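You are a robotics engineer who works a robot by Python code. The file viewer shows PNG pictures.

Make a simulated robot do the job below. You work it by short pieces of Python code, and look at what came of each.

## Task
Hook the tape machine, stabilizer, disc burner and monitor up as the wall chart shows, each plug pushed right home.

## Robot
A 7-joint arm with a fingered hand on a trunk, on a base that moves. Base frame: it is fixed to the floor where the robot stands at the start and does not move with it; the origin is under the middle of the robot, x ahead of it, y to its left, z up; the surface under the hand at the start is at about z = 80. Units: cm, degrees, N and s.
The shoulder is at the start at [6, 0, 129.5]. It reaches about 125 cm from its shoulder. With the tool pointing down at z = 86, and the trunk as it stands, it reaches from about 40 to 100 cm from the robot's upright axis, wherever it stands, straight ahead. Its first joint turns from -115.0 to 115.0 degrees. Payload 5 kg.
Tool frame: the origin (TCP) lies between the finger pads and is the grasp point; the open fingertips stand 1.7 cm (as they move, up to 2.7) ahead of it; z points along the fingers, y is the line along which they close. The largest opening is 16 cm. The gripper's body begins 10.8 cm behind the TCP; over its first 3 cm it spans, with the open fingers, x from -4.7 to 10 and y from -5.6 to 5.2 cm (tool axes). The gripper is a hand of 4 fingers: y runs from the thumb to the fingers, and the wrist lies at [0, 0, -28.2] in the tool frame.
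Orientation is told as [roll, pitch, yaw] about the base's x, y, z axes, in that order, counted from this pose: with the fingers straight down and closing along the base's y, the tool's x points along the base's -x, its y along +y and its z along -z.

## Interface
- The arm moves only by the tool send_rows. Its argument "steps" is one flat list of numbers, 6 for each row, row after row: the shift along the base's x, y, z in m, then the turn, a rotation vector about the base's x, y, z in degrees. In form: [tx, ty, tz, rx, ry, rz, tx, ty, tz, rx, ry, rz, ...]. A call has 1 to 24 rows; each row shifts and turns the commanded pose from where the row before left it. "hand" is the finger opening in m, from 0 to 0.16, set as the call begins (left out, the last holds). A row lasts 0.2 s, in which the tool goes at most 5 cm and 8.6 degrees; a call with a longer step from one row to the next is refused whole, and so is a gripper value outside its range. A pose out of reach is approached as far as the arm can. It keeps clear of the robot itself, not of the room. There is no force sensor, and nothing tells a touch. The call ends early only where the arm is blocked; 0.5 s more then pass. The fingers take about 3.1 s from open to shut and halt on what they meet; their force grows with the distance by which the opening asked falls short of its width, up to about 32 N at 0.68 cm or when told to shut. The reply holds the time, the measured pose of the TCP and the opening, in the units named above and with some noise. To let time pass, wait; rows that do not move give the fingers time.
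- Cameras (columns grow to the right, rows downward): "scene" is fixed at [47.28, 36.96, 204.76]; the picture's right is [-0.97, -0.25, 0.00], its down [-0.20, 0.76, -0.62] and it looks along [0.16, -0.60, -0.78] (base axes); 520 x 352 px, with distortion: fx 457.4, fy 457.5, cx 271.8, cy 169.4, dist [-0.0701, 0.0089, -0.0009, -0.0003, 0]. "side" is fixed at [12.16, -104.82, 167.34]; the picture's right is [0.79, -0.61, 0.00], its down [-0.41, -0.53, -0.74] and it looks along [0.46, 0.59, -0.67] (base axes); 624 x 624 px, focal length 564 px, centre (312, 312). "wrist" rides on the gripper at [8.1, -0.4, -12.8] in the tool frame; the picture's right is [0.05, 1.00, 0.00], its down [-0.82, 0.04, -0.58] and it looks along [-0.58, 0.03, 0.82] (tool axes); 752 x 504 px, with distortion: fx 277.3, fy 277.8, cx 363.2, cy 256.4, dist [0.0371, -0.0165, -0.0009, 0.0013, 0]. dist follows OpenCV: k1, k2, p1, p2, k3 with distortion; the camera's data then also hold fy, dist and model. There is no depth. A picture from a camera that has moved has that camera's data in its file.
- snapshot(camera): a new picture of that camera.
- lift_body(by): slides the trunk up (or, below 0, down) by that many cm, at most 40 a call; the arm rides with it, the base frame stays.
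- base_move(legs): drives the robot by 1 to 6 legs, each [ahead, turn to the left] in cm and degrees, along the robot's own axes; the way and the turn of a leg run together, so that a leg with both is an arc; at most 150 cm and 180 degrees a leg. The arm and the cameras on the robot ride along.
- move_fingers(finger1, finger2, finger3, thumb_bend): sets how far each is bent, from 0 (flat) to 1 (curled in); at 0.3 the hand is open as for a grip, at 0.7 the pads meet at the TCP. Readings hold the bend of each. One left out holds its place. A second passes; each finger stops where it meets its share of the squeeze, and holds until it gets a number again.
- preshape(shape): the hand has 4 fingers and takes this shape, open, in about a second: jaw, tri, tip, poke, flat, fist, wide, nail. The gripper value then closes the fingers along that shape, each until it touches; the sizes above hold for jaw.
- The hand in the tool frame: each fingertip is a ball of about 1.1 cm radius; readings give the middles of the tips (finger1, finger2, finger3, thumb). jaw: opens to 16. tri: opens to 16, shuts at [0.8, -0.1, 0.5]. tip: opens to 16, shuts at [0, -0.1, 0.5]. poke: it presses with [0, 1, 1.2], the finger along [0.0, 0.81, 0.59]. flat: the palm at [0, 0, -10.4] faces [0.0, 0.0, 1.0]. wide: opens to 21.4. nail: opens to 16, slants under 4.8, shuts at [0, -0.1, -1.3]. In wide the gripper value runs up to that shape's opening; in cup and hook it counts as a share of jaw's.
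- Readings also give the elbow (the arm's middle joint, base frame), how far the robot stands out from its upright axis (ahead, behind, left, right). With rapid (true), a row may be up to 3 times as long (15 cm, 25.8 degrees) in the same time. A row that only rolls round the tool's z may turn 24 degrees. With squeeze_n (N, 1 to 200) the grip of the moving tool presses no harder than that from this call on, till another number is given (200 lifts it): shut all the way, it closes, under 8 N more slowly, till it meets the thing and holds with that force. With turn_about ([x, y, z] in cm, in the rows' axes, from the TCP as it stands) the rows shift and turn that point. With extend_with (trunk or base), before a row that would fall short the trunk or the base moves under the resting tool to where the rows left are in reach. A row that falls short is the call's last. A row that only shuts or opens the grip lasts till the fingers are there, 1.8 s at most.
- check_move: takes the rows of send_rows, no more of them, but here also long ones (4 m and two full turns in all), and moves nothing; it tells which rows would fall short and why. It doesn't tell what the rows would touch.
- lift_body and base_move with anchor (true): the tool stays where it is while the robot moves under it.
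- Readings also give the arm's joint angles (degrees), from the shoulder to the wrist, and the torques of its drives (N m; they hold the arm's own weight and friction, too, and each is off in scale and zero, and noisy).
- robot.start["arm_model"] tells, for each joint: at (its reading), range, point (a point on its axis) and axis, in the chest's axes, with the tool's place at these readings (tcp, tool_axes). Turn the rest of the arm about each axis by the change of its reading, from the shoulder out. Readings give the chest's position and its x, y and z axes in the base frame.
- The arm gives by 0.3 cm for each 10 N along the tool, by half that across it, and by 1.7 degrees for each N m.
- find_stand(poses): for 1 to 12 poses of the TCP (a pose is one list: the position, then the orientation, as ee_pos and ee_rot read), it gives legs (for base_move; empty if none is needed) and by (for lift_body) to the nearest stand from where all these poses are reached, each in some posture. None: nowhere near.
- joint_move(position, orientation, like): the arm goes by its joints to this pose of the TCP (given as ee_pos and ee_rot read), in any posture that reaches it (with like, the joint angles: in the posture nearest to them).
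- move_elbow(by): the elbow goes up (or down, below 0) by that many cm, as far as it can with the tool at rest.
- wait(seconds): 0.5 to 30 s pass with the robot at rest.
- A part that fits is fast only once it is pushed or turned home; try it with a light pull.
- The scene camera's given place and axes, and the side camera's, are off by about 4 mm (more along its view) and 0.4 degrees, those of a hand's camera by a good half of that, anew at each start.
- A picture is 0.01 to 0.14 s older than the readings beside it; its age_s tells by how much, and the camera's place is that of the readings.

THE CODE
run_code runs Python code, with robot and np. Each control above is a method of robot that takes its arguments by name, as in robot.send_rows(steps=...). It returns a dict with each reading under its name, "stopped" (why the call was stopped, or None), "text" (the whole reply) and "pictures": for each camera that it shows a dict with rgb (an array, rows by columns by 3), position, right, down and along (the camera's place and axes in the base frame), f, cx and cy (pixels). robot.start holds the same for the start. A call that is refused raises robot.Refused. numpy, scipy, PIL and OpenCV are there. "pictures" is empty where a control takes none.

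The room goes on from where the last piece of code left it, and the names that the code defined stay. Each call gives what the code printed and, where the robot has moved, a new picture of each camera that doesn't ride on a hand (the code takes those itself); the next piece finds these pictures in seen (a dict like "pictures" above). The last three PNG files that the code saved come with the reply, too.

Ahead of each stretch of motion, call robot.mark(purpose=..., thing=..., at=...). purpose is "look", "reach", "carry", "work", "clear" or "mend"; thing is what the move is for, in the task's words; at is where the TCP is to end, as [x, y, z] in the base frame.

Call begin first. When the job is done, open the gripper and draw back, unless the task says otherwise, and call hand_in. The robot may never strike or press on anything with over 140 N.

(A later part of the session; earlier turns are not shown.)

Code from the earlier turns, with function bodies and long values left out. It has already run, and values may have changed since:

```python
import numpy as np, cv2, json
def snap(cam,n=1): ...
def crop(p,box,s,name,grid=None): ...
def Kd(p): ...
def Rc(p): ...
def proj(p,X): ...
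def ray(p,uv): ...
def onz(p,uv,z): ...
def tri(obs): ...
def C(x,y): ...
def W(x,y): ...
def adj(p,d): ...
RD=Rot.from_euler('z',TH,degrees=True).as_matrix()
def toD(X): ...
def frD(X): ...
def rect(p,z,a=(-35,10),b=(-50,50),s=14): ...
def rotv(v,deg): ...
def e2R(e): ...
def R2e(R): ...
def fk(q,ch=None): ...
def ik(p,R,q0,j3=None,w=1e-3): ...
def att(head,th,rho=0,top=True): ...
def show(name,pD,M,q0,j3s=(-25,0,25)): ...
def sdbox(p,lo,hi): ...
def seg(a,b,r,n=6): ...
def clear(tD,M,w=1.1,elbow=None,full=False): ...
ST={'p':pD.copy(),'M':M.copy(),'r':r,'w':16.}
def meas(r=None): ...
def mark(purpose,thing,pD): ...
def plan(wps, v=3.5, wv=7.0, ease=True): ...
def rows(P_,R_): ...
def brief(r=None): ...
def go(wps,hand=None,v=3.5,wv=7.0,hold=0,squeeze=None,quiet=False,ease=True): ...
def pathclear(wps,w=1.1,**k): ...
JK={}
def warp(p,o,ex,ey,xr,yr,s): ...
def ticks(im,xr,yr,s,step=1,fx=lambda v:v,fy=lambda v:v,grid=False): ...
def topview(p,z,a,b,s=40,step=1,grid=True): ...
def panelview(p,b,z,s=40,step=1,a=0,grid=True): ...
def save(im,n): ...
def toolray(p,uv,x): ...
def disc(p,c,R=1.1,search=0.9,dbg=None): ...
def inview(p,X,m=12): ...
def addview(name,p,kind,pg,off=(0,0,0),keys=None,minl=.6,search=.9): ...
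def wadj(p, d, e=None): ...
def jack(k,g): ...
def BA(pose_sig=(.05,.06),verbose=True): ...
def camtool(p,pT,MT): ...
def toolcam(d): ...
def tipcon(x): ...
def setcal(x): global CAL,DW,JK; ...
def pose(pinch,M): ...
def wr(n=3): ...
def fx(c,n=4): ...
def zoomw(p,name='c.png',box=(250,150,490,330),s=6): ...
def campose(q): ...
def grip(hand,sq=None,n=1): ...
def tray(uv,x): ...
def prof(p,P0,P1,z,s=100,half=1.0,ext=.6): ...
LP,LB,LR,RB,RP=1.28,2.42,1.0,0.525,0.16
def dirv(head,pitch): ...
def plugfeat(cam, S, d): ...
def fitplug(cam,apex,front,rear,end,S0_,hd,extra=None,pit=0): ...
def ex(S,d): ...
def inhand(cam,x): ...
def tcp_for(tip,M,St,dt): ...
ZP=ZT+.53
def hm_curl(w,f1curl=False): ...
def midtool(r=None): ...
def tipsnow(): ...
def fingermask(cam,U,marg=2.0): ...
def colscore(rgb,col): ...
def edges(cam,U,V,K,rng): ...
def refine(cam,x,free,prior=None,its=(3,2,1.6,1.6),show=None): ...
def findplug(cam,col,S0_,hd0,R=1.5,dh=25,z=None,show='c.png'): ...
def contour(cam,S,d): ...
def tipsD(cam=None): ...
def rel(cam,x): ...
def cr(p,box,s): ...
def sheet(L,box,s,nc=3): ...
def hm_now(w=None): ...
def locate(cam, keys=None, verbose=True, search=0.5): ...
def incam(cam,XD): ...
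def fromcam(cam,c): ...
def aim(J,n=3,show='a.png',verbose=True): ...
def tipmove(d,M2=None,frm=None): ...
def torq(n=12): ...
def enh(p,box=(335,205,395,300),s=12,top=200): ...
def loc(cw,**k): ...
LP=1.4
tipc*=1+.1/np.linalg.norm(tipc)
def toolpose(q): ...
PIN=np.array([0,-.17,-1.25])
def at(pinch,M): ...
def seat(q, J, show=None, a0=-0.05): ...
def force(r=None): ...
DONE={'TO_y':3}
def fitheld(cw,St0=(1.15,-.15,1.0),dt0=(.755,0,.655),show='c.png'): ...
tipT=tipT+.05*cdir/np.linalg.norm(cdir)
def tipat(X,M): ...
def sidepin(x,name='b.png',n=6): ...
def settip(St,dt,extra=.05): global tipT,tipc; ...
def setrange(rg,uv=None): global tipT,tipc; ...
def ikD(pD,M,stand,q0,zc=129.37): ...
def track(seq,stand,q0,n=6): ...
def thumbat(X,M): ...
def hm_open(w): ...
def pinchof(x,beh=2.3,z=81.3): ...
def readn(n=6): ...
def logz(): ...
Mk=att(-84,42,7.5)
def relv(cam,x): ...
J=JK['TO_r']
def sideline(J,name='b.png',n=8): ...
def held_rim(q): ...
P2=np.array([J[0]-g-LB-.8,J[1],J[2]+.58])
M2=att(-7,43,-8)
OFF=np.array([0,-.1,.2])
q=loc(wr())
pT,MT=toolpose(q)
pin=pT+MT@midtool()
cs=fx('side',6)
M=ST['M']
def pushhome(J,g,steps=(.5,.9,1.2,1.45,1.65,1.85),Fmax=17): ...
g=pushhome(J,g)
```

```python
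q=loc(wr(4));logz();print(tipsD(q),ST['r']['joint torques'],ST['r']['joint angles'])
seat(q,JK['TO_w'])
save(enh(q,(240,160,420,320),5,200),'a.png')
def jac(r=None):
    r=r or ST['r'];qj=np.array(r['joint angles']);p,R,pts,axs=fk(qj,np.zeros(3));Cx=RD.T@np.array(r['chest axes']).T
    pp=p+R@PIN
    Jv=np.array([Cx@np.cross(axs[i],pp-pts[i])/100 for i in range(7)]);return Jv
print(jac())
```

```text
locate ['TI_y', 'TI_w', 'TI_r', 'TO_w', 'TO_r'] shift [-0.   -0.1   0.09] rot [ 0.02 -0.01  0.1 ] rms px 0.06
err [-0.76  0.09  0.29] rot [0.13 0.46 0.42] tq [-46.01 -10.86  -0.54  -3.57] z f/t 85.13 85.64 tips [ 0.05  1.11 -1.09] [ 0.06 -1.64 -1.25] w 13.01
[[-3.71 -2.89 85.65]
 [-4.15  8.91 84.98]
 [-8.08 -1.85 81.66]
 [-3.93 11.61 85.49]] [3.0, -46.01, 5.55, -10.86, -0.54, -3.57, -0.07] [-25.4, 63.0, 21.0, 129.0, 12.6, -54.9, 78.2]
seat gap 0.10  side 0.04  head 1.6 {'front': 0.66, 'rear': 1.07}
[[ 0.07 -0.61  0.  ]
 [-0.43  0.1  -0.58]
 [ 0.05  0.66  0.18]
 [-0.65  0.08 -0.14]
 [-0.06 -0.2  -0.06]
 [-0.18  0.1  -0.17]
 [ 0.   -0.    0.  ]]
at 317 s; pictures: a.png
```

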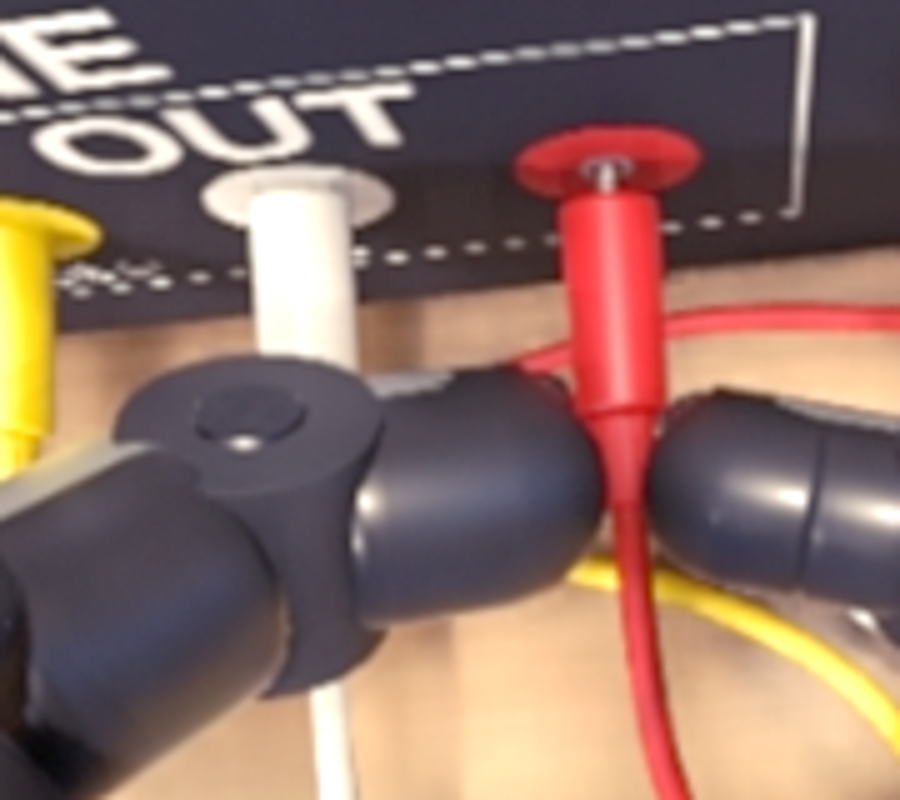

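```python
g=.52
mark('mend','red plug into Tape OUT',ST['p']+[0,0,0])
go([(ST['p']+[-.7,0,0],ST['M'])],v=.4,quiet=True)
grip(1.1,200)
M2=att(-1,42,-8.8);P2=np.array([J[0]-g-LB-1.25,J[1],J[2]+.62]);OFF=np.array([0,.02,.2])
go([at(P2,M2)],v=.4,wv=3,quiet=True);logz()
q=loc(wr());pT,MT=toolpose(q);pin=pT+MT@midtool();print('pinch',pin,'want',P2);g=seat(q,J,a0=-g);print(tipsD(q))
TQ0=np.array(ST['r']['joint torques'])[[1,3,5]]
if np.abs(pin-P2).max()<.25:
    grip(0,25,n=2)
    ST['r']=robot.move_fingers(finger1=0.0,finger3=0.0);logz();print(ST['r']['bend'])
    mark('work','red plug into Tape OUT',ST['p']+[1.2,0,0])
    g=pushhome(J,g,steps=(.6,.95,1.15,1.3,1.45))
```

```text
t 318.6 tcp [-3.21  9.91 84.36] err [ 0.02 -0.01  0.19] rot err [ 0.11  0.06 -0.21] w 1.38 stop None
  q [-26.1, 63.1, 20.4, 129.1, 12.7, -55.5, 79.2] tq [-1.05, -40.56, 8.18, -0.08, -0.34, -1.28, -0.11] 
  tips [[2.99, 12.52, -1.42], [-0.05, 1.73, -1.17], [-3.08, 12.47, -1.57], [-0.02, -1.89, -1.52]] bend [0.01, 0.72, 0.01, 0.57]
err [ 0.   -0.06  0.14] rot [ 0.05  0.19 -0.13] tq [-40.51   0.1   -0.34  -1.25] z f/t 84.93 85.54 tips [ 0.09  1.56 -1.12] [-0.01 -1.82 -1.33] w 1.06
locate ['TI_y', 'TI_w', 'TI_r', 'TO_y', 'TO_r'] shift [-0.01 -0.15  0.04] rot [0.01 0.   0.09] rms px 0.06
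pinch [-4.46  9.74 85.3 ] want [-4.47  9.97 85.29]
seat gap 0.51  side -0.00  head 1.3 {'front': 0.34, 'rear': 0.03}
[[-2.67 -2.99 85.42]
 [-4.37  8.22 84.96]
 [-7.28 -2.23 81.54]
 [-4.51 11.55 85.56]]
t 321.7 tcp [-3.6   9.86 84.42] err [ 0.03 -0.05  0.27] rot err [-0.35  0.05  0.04] w 0.01 stop None
  q [-23.6, 62.4, 19.9, 129.4, 5.4, -51.7, 77.8] tq [0.6, -39.1, 5.33, -0.29, 0.12, -1.12, 0.09] 
  tips [[3.03, 10.63, -0.08], [-0.01, 0.88, -1.07], [-3.03, 10.88, -0.35], [0.04, -1.47, -1.32]] bend [0.18, 0.75, 0.16, 0.6]
err [ 0.02 -0.03  0.22] rot [0.04 0.09 0.07] tq [-39.05  -0.37   0.42  -1.52] z f/t 85.02 85.59 tips [-0.01  0.88 -1.07] [ 0.04 -1.47 -1.32] w 12.8
[0.02, 0.75, 0.02, 0.85]
0.6 [12.  13.3 11.8] pinch [-4.44 10.   85.28] sep 2.35  seat gap 0.49  side -0.01  head 1.0 {'front': 0.34, 'rear': 0.04}
0.95 [12.3 15.1 10.9] pinch [-4.25  9.9  85.3 ] sep 2.49  seat gap 0.29  side -0.01  head 1.6 {'front': 0.29, 'rear': 0.02}
1.15 [14.7 21.4 15.7] pinch [-4.01  9.92 85.3 ] sep 2.49  seat gap 0.06  side -0.00  head 1.3 {'front': -0.04, 'rear': -0.02}
at 325 s; pictures: scene, side, a.png
```

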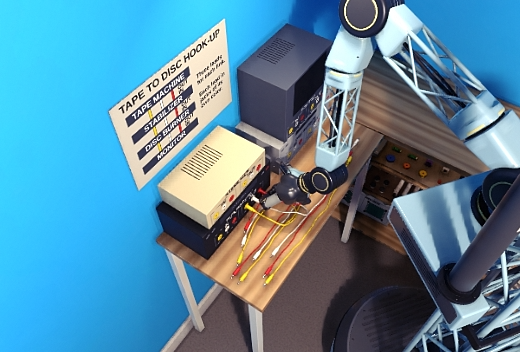

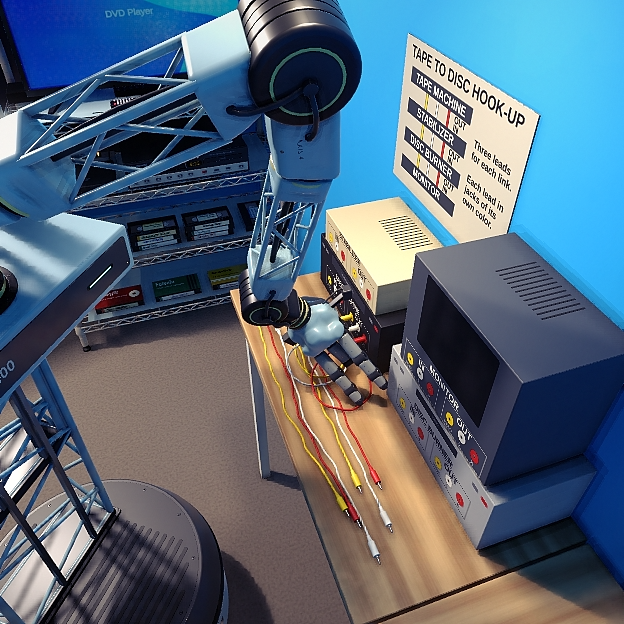

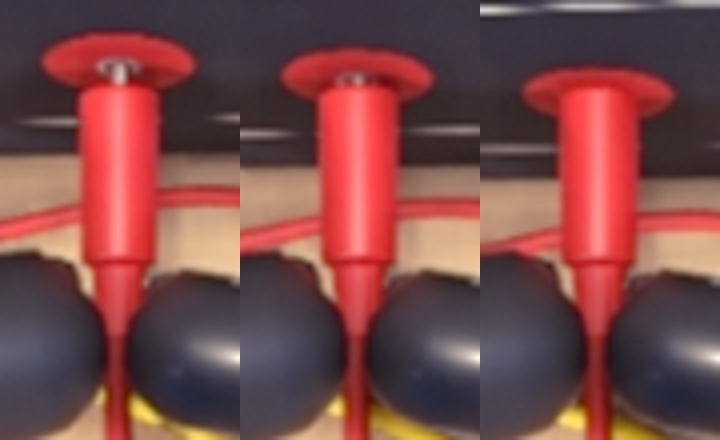

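```python
def force(r=None):
    r=r or ST['r'];Jv=jac(r)[[1,3,5]];t=np.array(r['joint torques'])[[1,3,5]]-TQ0
    return np.round(t/Jv[:,0],1)
p0=ST['p'].copy();M=ST['M']
go([(p0+[.17,0,0],M)],v=.2,quiet=True);print(force())
q=loc(wr());g=seat(q,J);pT,MT=toolpose(q);print(pT+MT@midtool())
go([(p0+[-.78,0,0],M)],v=.35,quiet=True);print(force());logz()
q=loc(wr());g=seat(q,J,show='a.png');pT,MT=toolpose(q);print(pT+MT@midtool())
```

```text
[17.  21.8 17.3]
locate ['TI_y', 'TI_w', 'TI_r', 'TO_y'] shift [ 0.04 -0.11  0.12] rot [ 0.02 -0.03  0.16] rms px 0.04
seat gap 0.06  side 0.00  head 1.2 {'front': -0.02, 'rear': -0.02}
[-4.    9.93 85.31]
[-6.3 -2.8 -3.5]
err [0.05 0.1  0.16] rot [-0.07 -0.1  -0.09] tq [-37.8    1.91   0.56  -0.56] z f/t 85.01 85.53 tips [ 0.05  0.9  -1.1 ] [ 0.04 -1.47 -1.32] w 12.81
locate ['TI_y', 'TI_w', 'TI_r'] shift [-0.03 -0.12  0.07] rot [0.07 0.   0.07] rms px 0.07
seat gap 0.06  side 0.06  head 0.7 {'front': -0.08, 'rear': -0.04}
[-3.98 10.07 85.26]
at 327 s; pictures: scene, side, a.png
```

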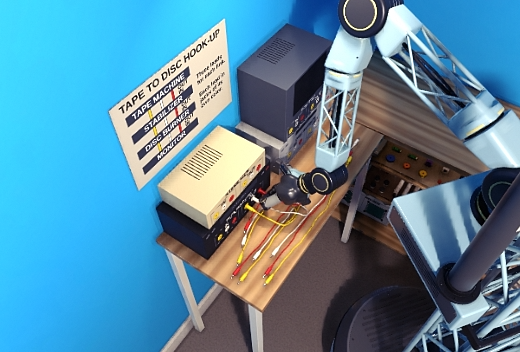

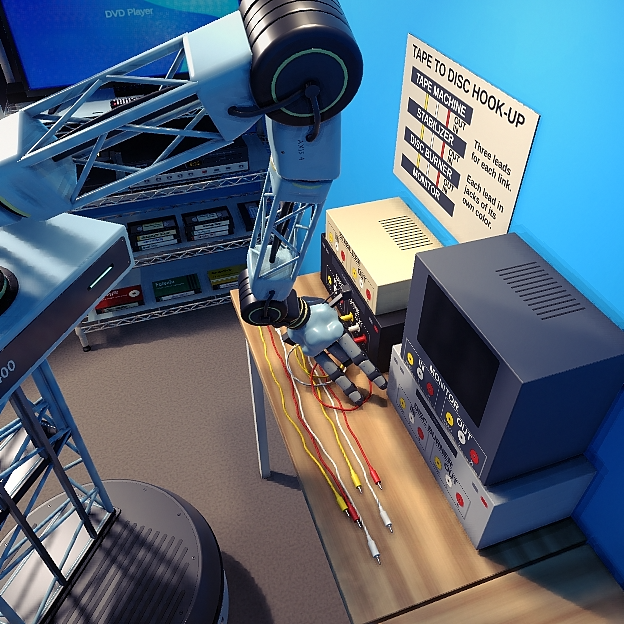

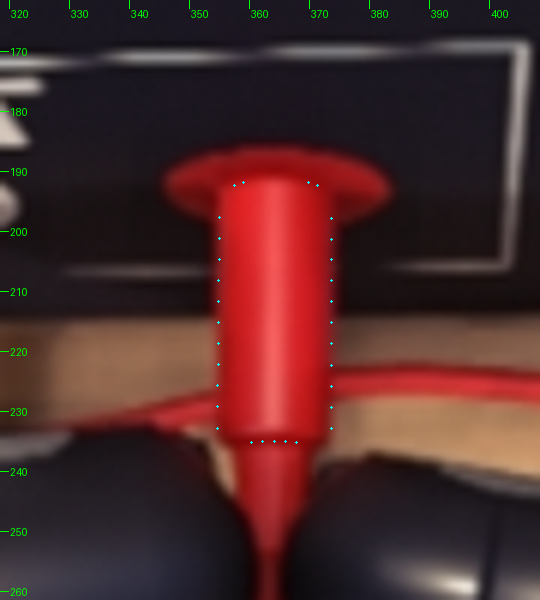

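```python
M=ST['M'];p0=ST['p'].copy()
mark('clear','red plug in Tape OUT',p0+[-1.5,0,5])
grip(1.5,200)
go([(p0+[-.3,.1,1.8],M),(p0+[-1.6,.6,4.0],att(-3,43,-3))],v=1.3,quiet=True)
cw=wr(4);q=loc(cw)
for k in ('TO_y','TO_w','TO_r'): seat(q,JK[k])
crop(cw,(230,150,420,290),5,'a.png',10)
DONE['TO_r']=1
cs=fx('side',6);save(topview(cs,80.4,(-24,2),(-40,10),s=20,step=2),'b.png')
x=findplug(cs,'r',(-10,-19.6),-90)
```

```text
t 327.6 tcp [-3.27  9.93 84.27] err [-0.01  0.03  0.12] rot err [-0.    0.3  -0.09] w 1.84 stop None
  q [-23.3, 62.7, 20.1, 128.9, 5.3, -51.4, 77.8] tq [-0.88, -41.26, 7.56, 0.33, -0.58, -1.13, -0.2] 
  tips [[2.99, 12.46, -1.49], [0.02, 1.95, -1.15], [-2.99, 11.94, -1.08], [-0.06, -2.3, -1.51]] bend [0.01, 0.71, 0.04, 0.55]
locate ['TI_y', 'TI_w', 'TI_r', 'TO_y', 'TO_r', 'SO_y', 'BI_y'] shift [ 0.02 -0.06 -0.  ] rot [0.01 0.07 0.09] rms px 0.13
seat gap 0.08  side 0.05  head -0.4 {'front': 0.63, 'rear': 0.02}
seat gap 0.07  side 0.05  head -1.3 {'front': 0.01, 'rear': 0.0}
seat gap 0.07  side 0.03  head 1.2 {'front': 0.34, 'rear': 0.06}
Traceback (most recent call last):
  File "code169", line 10, in <module>
    x=findplug(cs,'r',(-10,-19.6),-90)
  File "code67", line 68, in findplug
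    x,sd,info=refine(cam,[best[1],best[2],z,best[3],0],[0,1,3],show=show)
              ~~~~~~^^^^^^^^^^^^^^^^^^^^^^^^^^^^^^^^^^^^^^^^^^^^^^^^^^^^^
  File "code67", line 43, in refine
    w=np.clip(g/12,0,1)*~fingermask(cam,U)*np.array([{'pin':1,'body':1,'rel':.5,'apex':1.3,'front':1,'rear':.7}[k] for k in K])
                         ~~~~~~~~~~^^^^^^^
  File "code67", line 18, in fingermask
    t=np.array(cam['rd']['fingertips']);TC=toolcam(DW);bad=np.zeros(len(U),bool)
               ~~~^^^^^^
KeyError: 'rd'
at 329 s; pictures: scene, side, a.png, b.png
```

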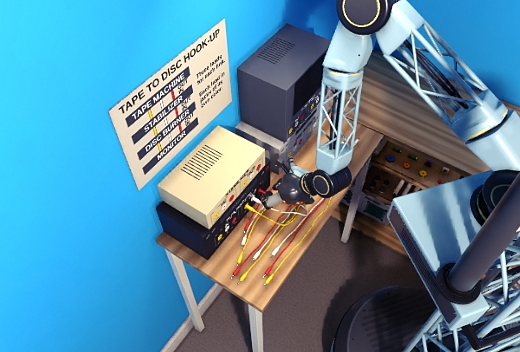

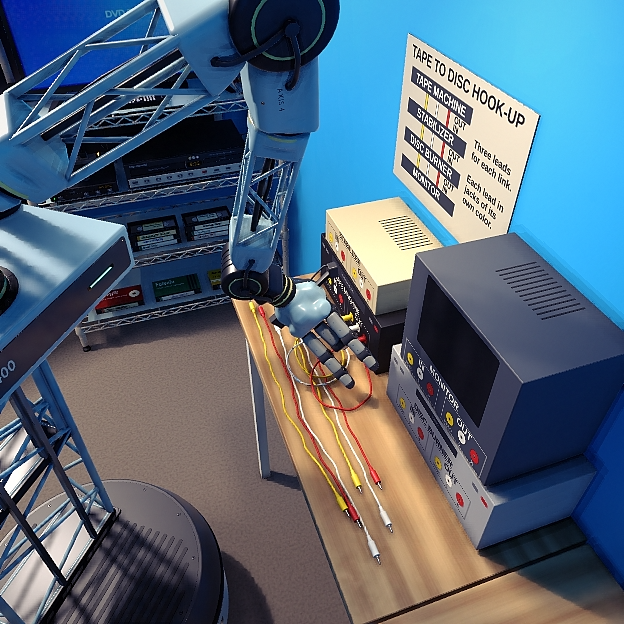

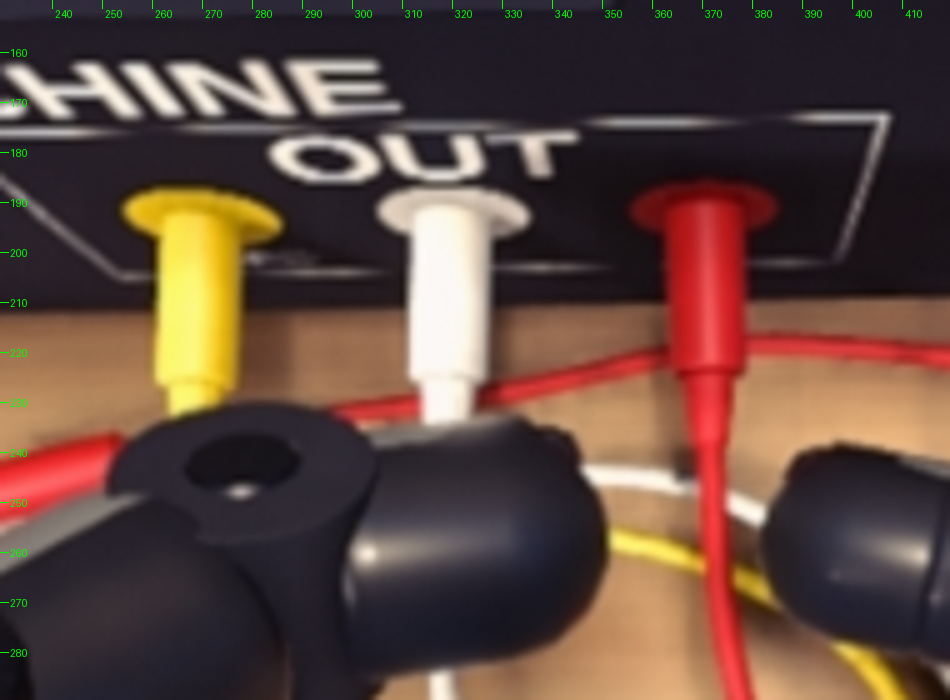

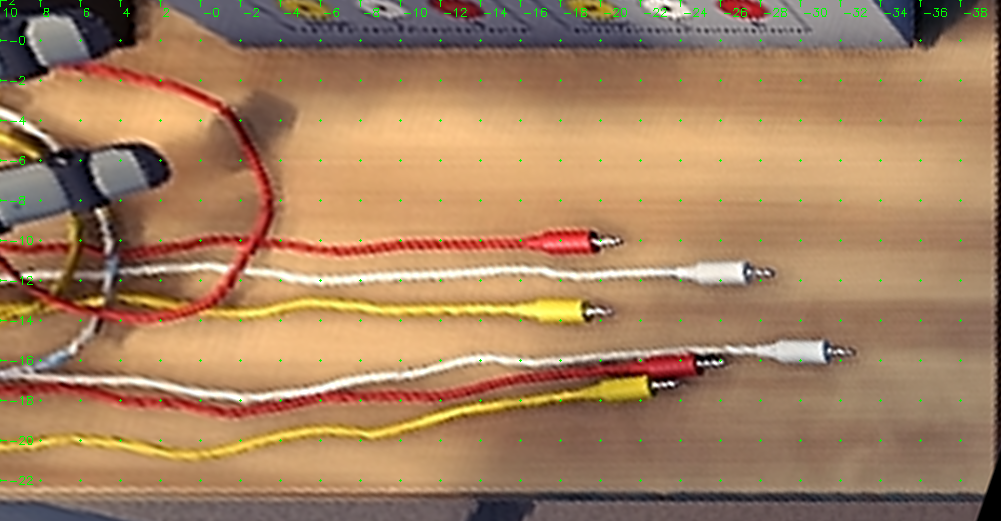

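```python
def hover(S,hd,roll=8,beh=2.8,via=(),up=1.2,th=42,top=True,name='plug',v=3,hand=1.5,ph=None):
    global Mk
    x=np.array([S[0],S[1],ZP,hd if ph is None else ph,0.]);Mk=att(hd,th,roll,top);P=pinchof(x,beh)
    wp=list(via)+[at(P+[0,0,up+3],Mk),at(P+[0,0,up],Mk)]
    pc=pathclear(wp,w=1.5);print(pc)
    if pc[1][0][1]<.2: print('NOT MOVED');return None
    mark('reach',name,at(P,Mk)[0]);go(wp,v=v,hand=hand,squeeze=200,quiet=True);logz();return x
def look(col,x,R=1.5):
    cw=wr();x=findplug(cw,col,x[:2],x[3],R=R);print('rel (behind,left,above)',np.round(relv(cw,x),2));return cw,x
OFF=np.array([0,-.05,.15])
via=[at([-10,4,91.5],att(-25,42,4)),at([-10.5,-9,90],att(-65,42,8))]
x=hover((-10.05,-19.6),-86,roll=9,via=via,name='red plug',ph=-90)
if x is not None:
    cw,x=look('r',x);save(cw['rgb'],'b.png')
```

```text
(15, [('thumb/table', 0.8), ('f3/table', 1.1), ('f2/table', 1.2), ('thumb/burn', 1.8), ('palm/mon', 3.1), ('palm/burn', 3.1)])
err [ 0.02 -0.02  0.26] rot [ 0.09 -0.08 -0.22] tq [-45.84  -3.05  -0.01  -1.35] z f/t 82.87 82.42 tips [ 0.02  1.72 -1.18] [-0.01 -2.11 -1.41] w 1.63
plug r [ -9.97 -19.56  80.61 -89.5    0.  ] score 0.94 {'body': -0.11, 'rear': -0.11, 'apex': -0.44, 'rel': 0.09, 'pin': -0.33, 'front': 0.21}
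rel (behind,left,above) [2.79 0.01 1.94]
at 333 s; pictures: scene, side, c.png, b.png
```

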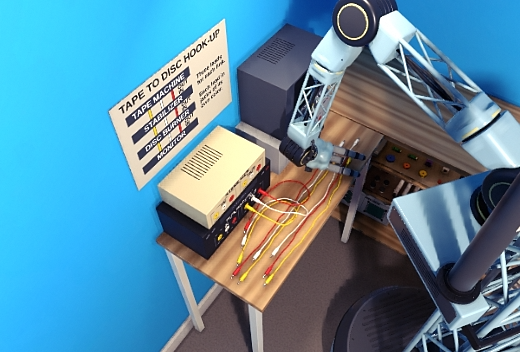

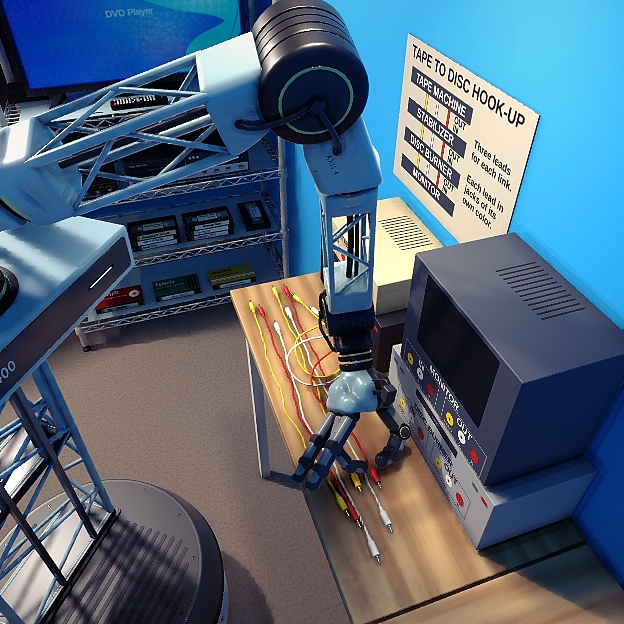

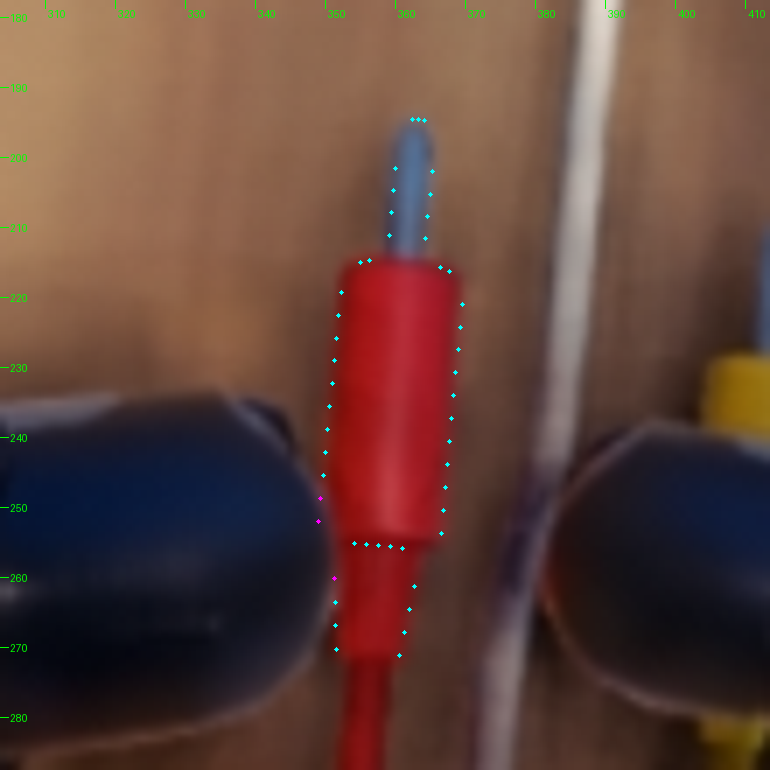

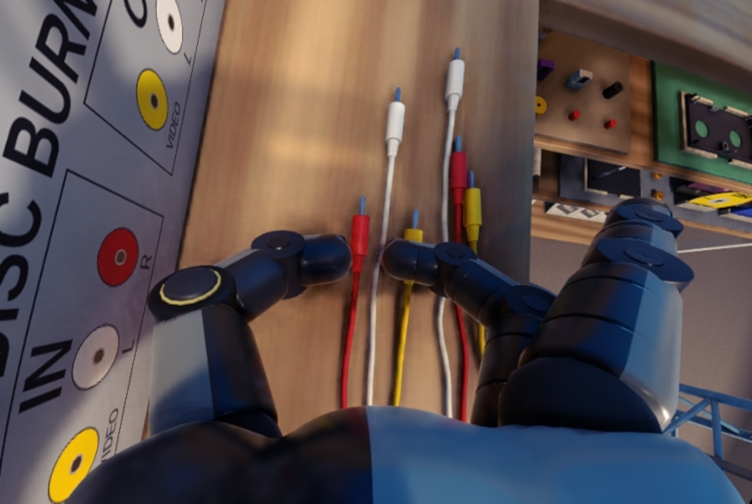

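```python
Nt=np.array([-.2,-.17,.03])
def fitheld2(cw,beh=2.8,show='c.png',top=True,th=42):
    pT,MT=toolpose(cw);t=np.radians(th);s=1 if top else -1
    d0=np.array([s*np.cos(t),0,np.sin(t)]);n0=np.array([-s*np.sin(t),0,np.cos(t)])
    N=Nt if top else Nt2
    S=pT+MT@(N+d0*(beh-.67));d=MT@d0
    def prior(xx):
        St=(xx[:3]-pT)@MT;dt=dirv(xx[3],xx[4])@MT;sN=(N-St)@dt
        return [((St+sN*dt-N)@n0)/.03,(dt@n0)/.08]
    x,sd,info=refine(cw,[*S,np.degrees(np.arctan2(d[1],d[0])),np.degrees(np.arcsin(d[2]))],[0,1,2,3,4],prior=prior,its=(5,3,2,1.6,1.6),show=show)
    St,dt=(x[:3]-pT)@MT,dirv(x[3],x[4])@MT
    print('held',x,info,'\n  St',St,'nail behind %.2f'%((St-N)@dt),'theta_eq %.1f yaw %.1f'%(np.degrees(np.arctan2(dt[2],abs(dt[0]))),np.degrees(np.arcsin(dt[1]))));return x,St,dt
def descend(col,cw,x,beh=2.78,left=0.,above=.72,hand=1.3):
    b_,l_,a_=relv(cw,x);d=dirv(x[3],0);n=np.array([-d[1],d[0],0])
    D=d*(b_-beh)+n*(left-l_);dz=above-a_
    go([(ST['p']+D+[0,0,dz*.35],ST['M']),(ST['p']+D+[0,0,dz],ST['M'])],v=.6,hand=hand,quiet=True);logz()
    cw,x=look(col,x,R=.8);return cw,x
BX=(335,175,395,285)
cw,x=descend('r',cw,x,left=.08);ims=[enh(cw,BX,5,180)]
b_,l_,a_=relv(cw,x)
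if abs(b_-2.78)<.2 and abs(l_)<.35 and a_<1.08:
    grip(0,12);cw=wr();ims.append(enh(cw,BX,5,180))
    J=JK['BI_r'];mark('carry','red plug to Burner IN',at([J[0]-4,J[1],85.7],att(-2,42,5))[0])
    p0=ST['p'].copy();go([(p0+[0,0,1.3],Mk)],v=.8,quiet=True);cw=wr();ims.append(enh(cw,BX,5,180))
    go([(p0+[0,.3,2.6],Mk)],v=.6,squeeze=26,hold=2);cw=wr();ims.append(enh(cw,BX,5,180))
    xh,St,dt=fitheld2(cw);settip(St,dt,0)
save(np.hstack(ims),'a.png')
```

```text
err [0.11 0.05 0.31] rot [ 0.12 -0.23 -0.09] tq [-43.12  -2.06   0.11  -0.43] z f/t 81.69 81.37 tips [ 0.02  1.68 -1.19] [ 0.06 -1.86 -1.44] w 1.32
plug r [-10.02 -19.46  80.61 -89.43   0.  ] score 0.95 {'body': -0.12, 'rear': -1.05, 'apex': -0.61, 'rel': 0.14, 'pin': -0.32, 'front': 0.08}
rel (behind,left,above) [2.72 0.13 0.88]
t 336.0 tcp [-10.2 -17.6  80.6] err [0.04 0.01 0.36] rot err [ 0.19  0.4  -0.12] w 0.28 stop None
  q [-24.5, 66.4, 13.7, 108.3, 92.8, -55.2, 68.5] tq [-0.49, -43.62, 5.25, -3.44, -0.11, -0.72, 0.11] 
  tips [[2.95, 11.01, -0.28], [0.01, 1.24, -1.12], [-2.95, 11.49, -0.59], [0.0, -1.48, -1.43]] bend [0.13, 0.74, 0.11, 0.86]
t 338.6 tcp [-10.06 -17.31  83.01] err [0.17 0.   0.17] rot err [ 0.09 -0.08 -0.12] w 0.25 stop None
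  q [-24.3, 63.8, 14.3, 110.2, 93.5, -55.6, 68.2] tq [-0.63, -44.69, 4.54, -3.11, 0.01, -1.42, -0.12] 
  tips [[2.97, 10.65, -0.02], [-0.04, 1.07, -1.21], [-2.97, 9.4, 0.52], [0.05, -1.53, -1.46]] bend [0.16, 0.74, 0.27, 0.6]
held [-10.05 -19.28  82.84 -91.73  -0.64] {'body': 0.11, 'rear': 0.34, 'apex': -0.08, 'pin': -0.02, 'front': 0.18} 
  St [1.37 0.07 1.51] nail behind 2.17 theta_eq 43.4 yaw 5.4
tip range 16.74 [[371.46 188.92]]
at 339 s; pictures: scene, side, c.png, a.png
```

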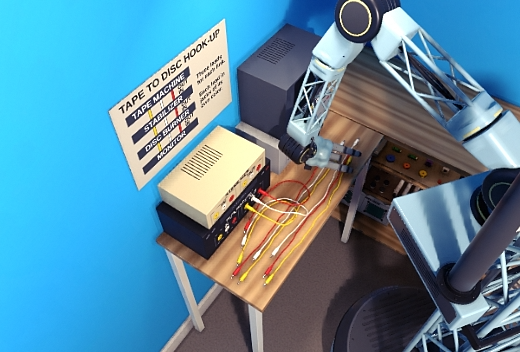

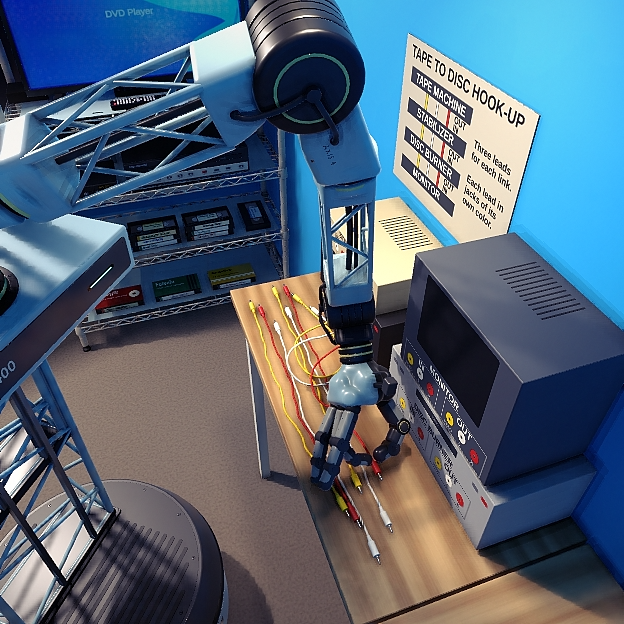

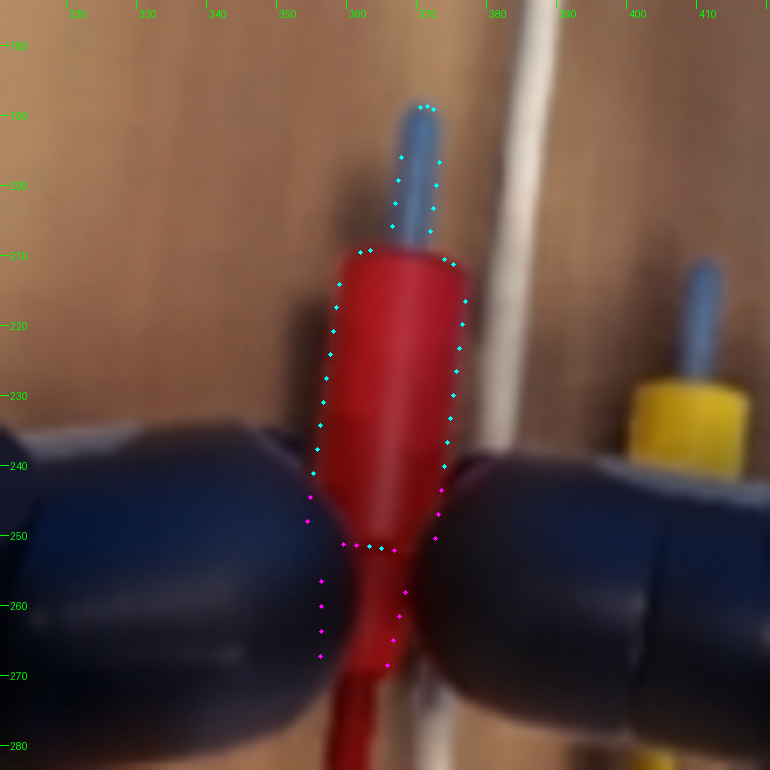

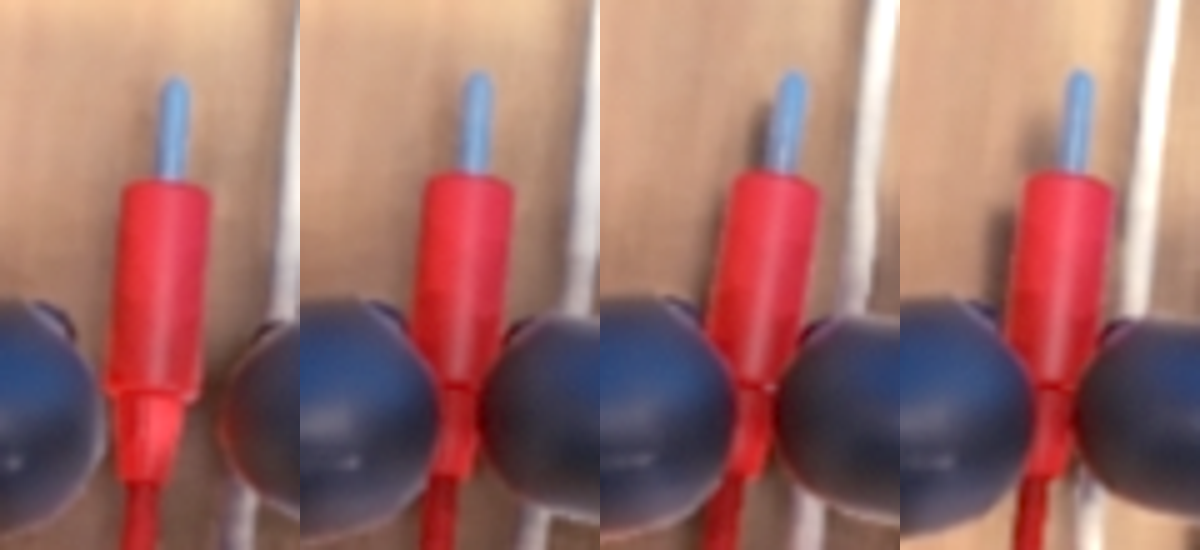

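```python
ST['r']=robot.move_fingers(finger1=0.0,finger3=0.0);print(ST['r']['bend'])
Mi=att(-1,42.5,5)
wp=[at([-9.5,-16,85.8],att(-55,42,8)),at([-7.8,-15.3,86.3],att(-18,42,6)),tipat(J+[-1.1,0,.1],Mi)]
print(pathclear(wp,w=.3))
OFF=np.array([.05,0,.15])
go(wp,v=2,wv=6,quiet=True);logz()
q=loc(wr(4));xh,St,dt=fitheld2(q);settip(St,dt,0)
q,tip=aim(J);sideline(J)
```

```text
[0.1, 0.74, 0.01, 0.6]
(15, [('f1/burn', 1.6), ('thumb/burn', 2.3), ('thumb/table', 2.5), ('f2/table', 2.8), ('f3/table', 2.9), ('palm/mon', 3.5)])
err [-0.01 -0.04  0.  ] rot [-0.25  0.08 -0.08] tq [-41.07  -0.67  -0.01  -1.42] z f/t 85.77 85.78 tips [-0.04  1.07 -1.21] [ 0.05 -1.53 -1.46] w 11.76
locate ['BI_y', 'BI_w', 'BI_r', 'BO_y', 'BO_w', 'BO_r'] shift [0.04 0.07 0.05] rot [-0.04 -0.02  0.1 ] rms px 0.03
held [ -2.86 -15.2   84.56  -5.79  -1.65] {'body': 0.02, 'rear': 0.51, 'apex': -0.16, 'pin': -1.24, 'front': 0.45} 
  St [1.35 0.05 1.55] nail behind 2.19 theta_eq 44.6 yaw 4.6
tip range 16.82 [[370.78 189.05]]
locate ['BI_y', 'BI_w', 'BI_r', 'BO_y', 'BO_w', 'BO_r'] shift [0.04 0.07 0.05] rot [-0.04 -0.02  0.1 ] rms px 0.03
tip [ -1.46 -15.34  84.52] to hole [ 1.15 -0.08  0.16]
at 344 s; pictures: scene, side, c.png, a.png, b.png
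```

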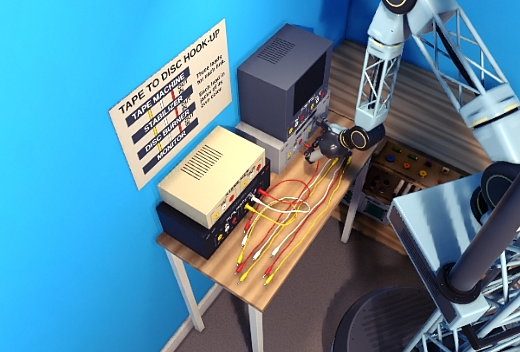

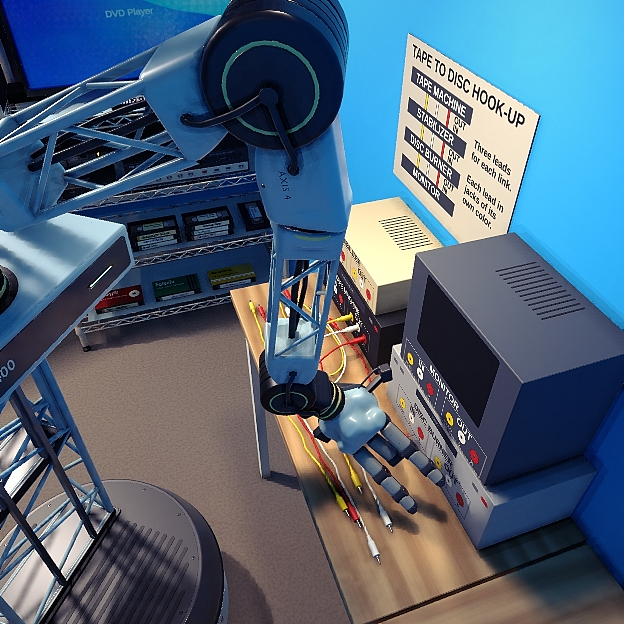

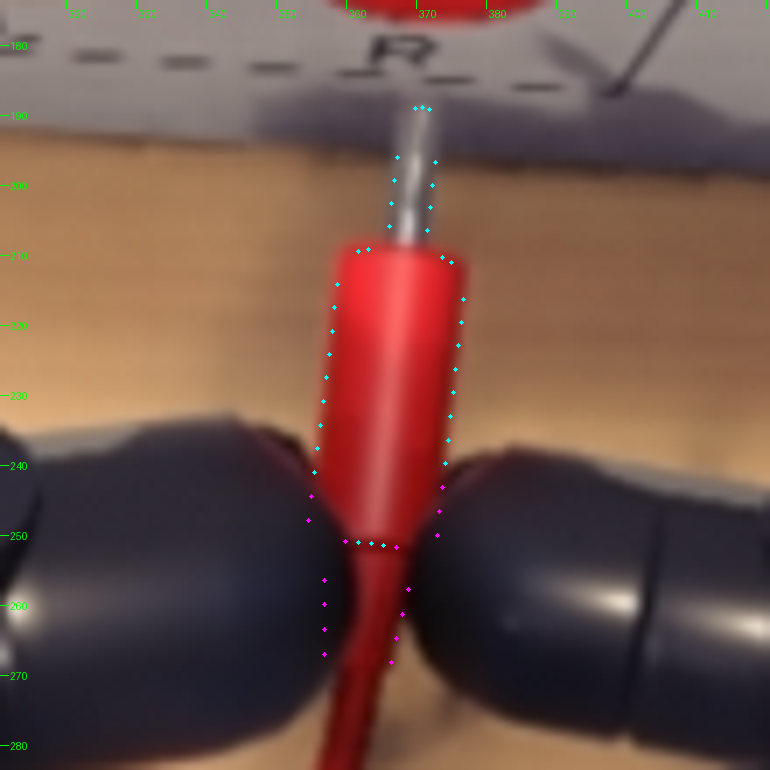

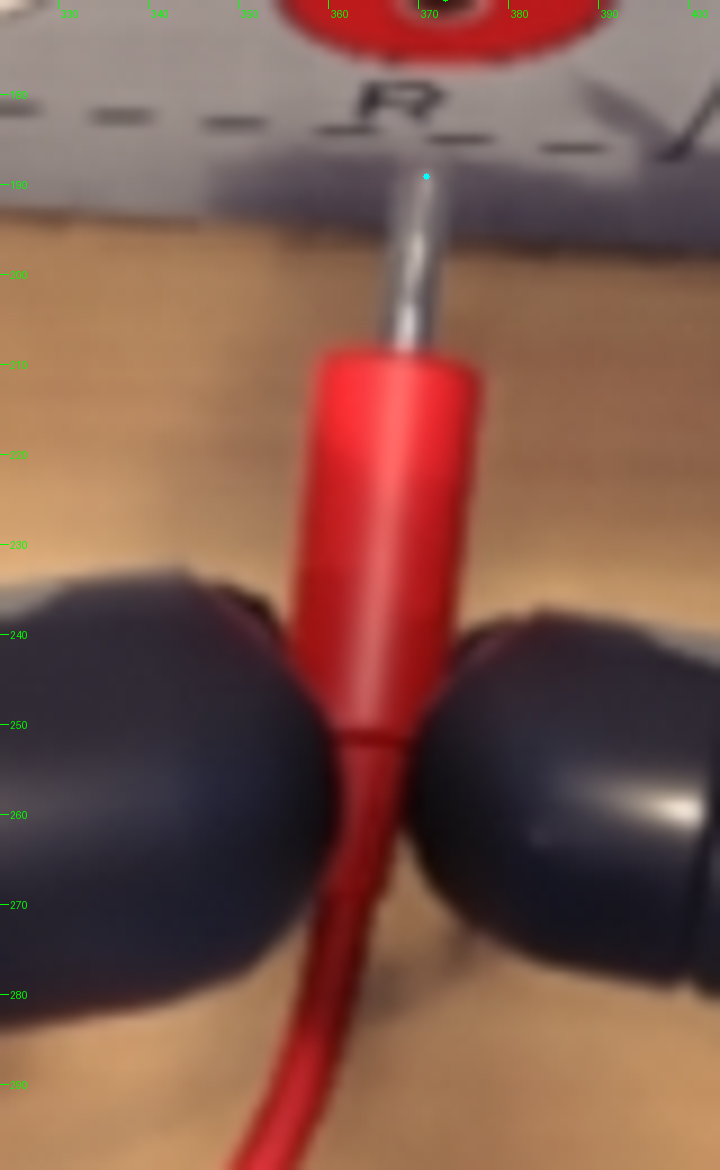

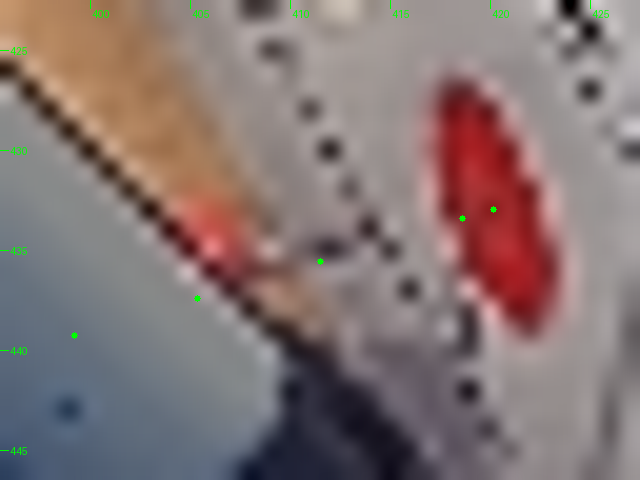

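```python
def state(J,g,ims=None,pre=''):
    q=loc(wr(),verbose=False);pT,MT=toolpose(q);pin=pT+MT@midtool();F=force();t=ST['r']['fingertips']
    print(pre,F,'pinch',pin-J,'sep %.2f'%(t[1][1]-t[3][1]),end='  ');g=seat(q,J,a0=-max(g,.04))
    if ims is not None: ims.append(enh(q,(335,165,395,280),4,220))
    return q,pT,MT,pin,F,g
def stage1(J,q,M2=None,N=None):
    global TQ0
    N=Nt if N is None else N;ims=[]
    tip=fromcam(q,tipc);M=ST['M'] if M2 is None else M2
    mark('work',NAME,ST['p']+(J-tip)+[1.4,0,0])
    go([(ST['p']+ST['M']@tipT-M@tipT+(J-tip)+[-.3,0,0],M)],v=.5,wv=3,quiet=True)
    q,tip=aim(J,show=None,verbose=False);TQ0=np.array(ST['r']['joint torques'])[[1,3,5]];e=J-tip
    if np.abs(e[1:]).max()>.17:
        go([(ST['p']+[0,e[1],e[2]],M)],v=.2,quiet=True);q,tip=aim(J,show=None,verbose=False);e=J-tip
    ims.append(enh(q,(335,165,395,280),4,220))
    p0=ST['p']+e
    go([(p0+[-.18,0,0],M),(p0+[.33,0,0],M)],v=.2,quiet=True)
    q,pT,MT,pin,F,g=state(J,1.12,ims,'start')
    if g>1.3: save(np.hstack(ims),'a.png');print('NOT IN');return g,pin
    n=pT+MT@N;n[1]=(pT+MT@(N*[1,0,1]+[0,midtool()[1]+.1,0]))[1];c=np.array([0,J[1]-n[1],(J[2]-n[2])*.6]);print('square',c)
    beh0=J[0]-g-pin[0];p0=ST['p']+c
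    for da in (.45,.8,1.15,1.5,1.8,2.0):
        go([(p0+[da,0,0],M)],v=.22,quiet=True)
        q,pT,MT,pin,F,g=state(J,g-.2,ims,str(da));slip=beh0-(J[0]-g-pin[0]);print('    slip %.2f'%slip)
        if slip>.3 or g<.1 or F[1]>19: break
    save(np.hstack(ims),'a.png');return g,pin
ST['r']=robot.move_fingers(finger1=0.0);print(ST['r']['bend'])
setrange(16.72);NAME='red plug into Burner IN'
g,pin=stage1(J,q,att(-2.5,43,5))
```

```text
[0.04, 0.74, 0.0, 0.6]
tip [ -0.66 -15.49  84.72] to hole [ 0.34  0.07 -0.04]
start [7.2 3.5 2.6] pinch [-4.    0.65  1.13] sep 2.54  seat gap 1.42  side -0.21  head -7.6 {'front': 0.71, 'rear': 0.22}
NOT IN
at 347 s; pictures: scene, side, a.png
```

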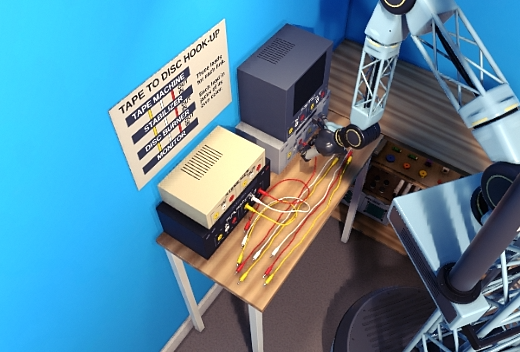

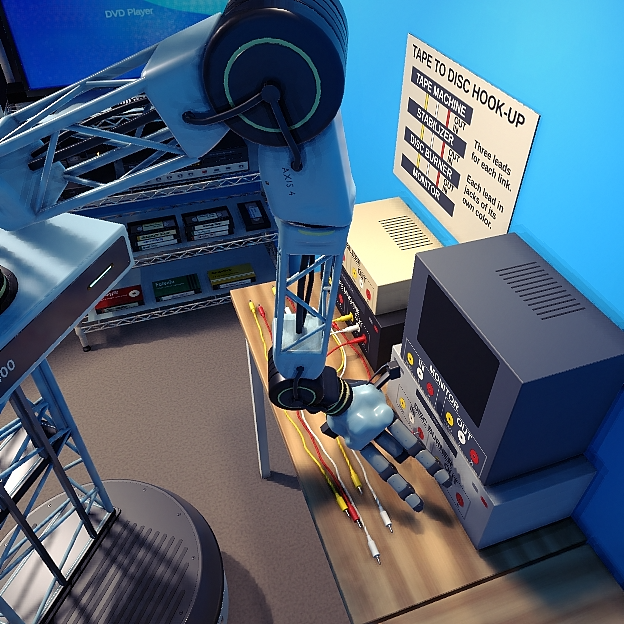

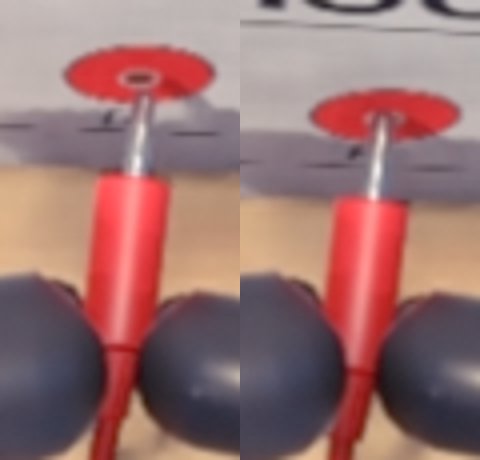

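```python
q=loc(wr(6));
im=np.array(crop(q,(345,175,395,225),16,'a.png',5))
for P_,c in ((J,(0,255,0)),(J+[0,0,.25],(0,255,255)),(J+[0,0,-.25],(255,255,0)),(J+[-1.4,0,0],(0,255,0))):
    u=proj(q,frD(P_))[0];cv2.circle(im,tuple(np.round((u-(345,175)+.5)*16).astype(int)),3,c,-1)
save(im,'a.png');sideline(J,n=12)
xh,St,dt=fitheld2(q,beh=2.5);print(xh[:3]+dirv(xh[3],xh[4])*LP-J)
```

```text
locate ['BI_y', 'BI_w', 'BI_r', 'BO_y', 'BO_w', 'BO_r'] shift [ 0.02 -0.    0.02] rot [-0.04 -0.01  0.08] rms px 0.04
held [ -1.76 -15.13  85.33  -5.51  16.66] {'body': -0.1, 'apex': 0.98, 'rel': 0.04, 'pin': -1.25, 'front': -0.18} 
  St [1.51 0.01 0.88] nail behind 1.92 theta_eq 26.3 yaw 4.3
[-0.1   0.16  1.06]
at 347 s; pictures: a.png, b.png, c.png
```

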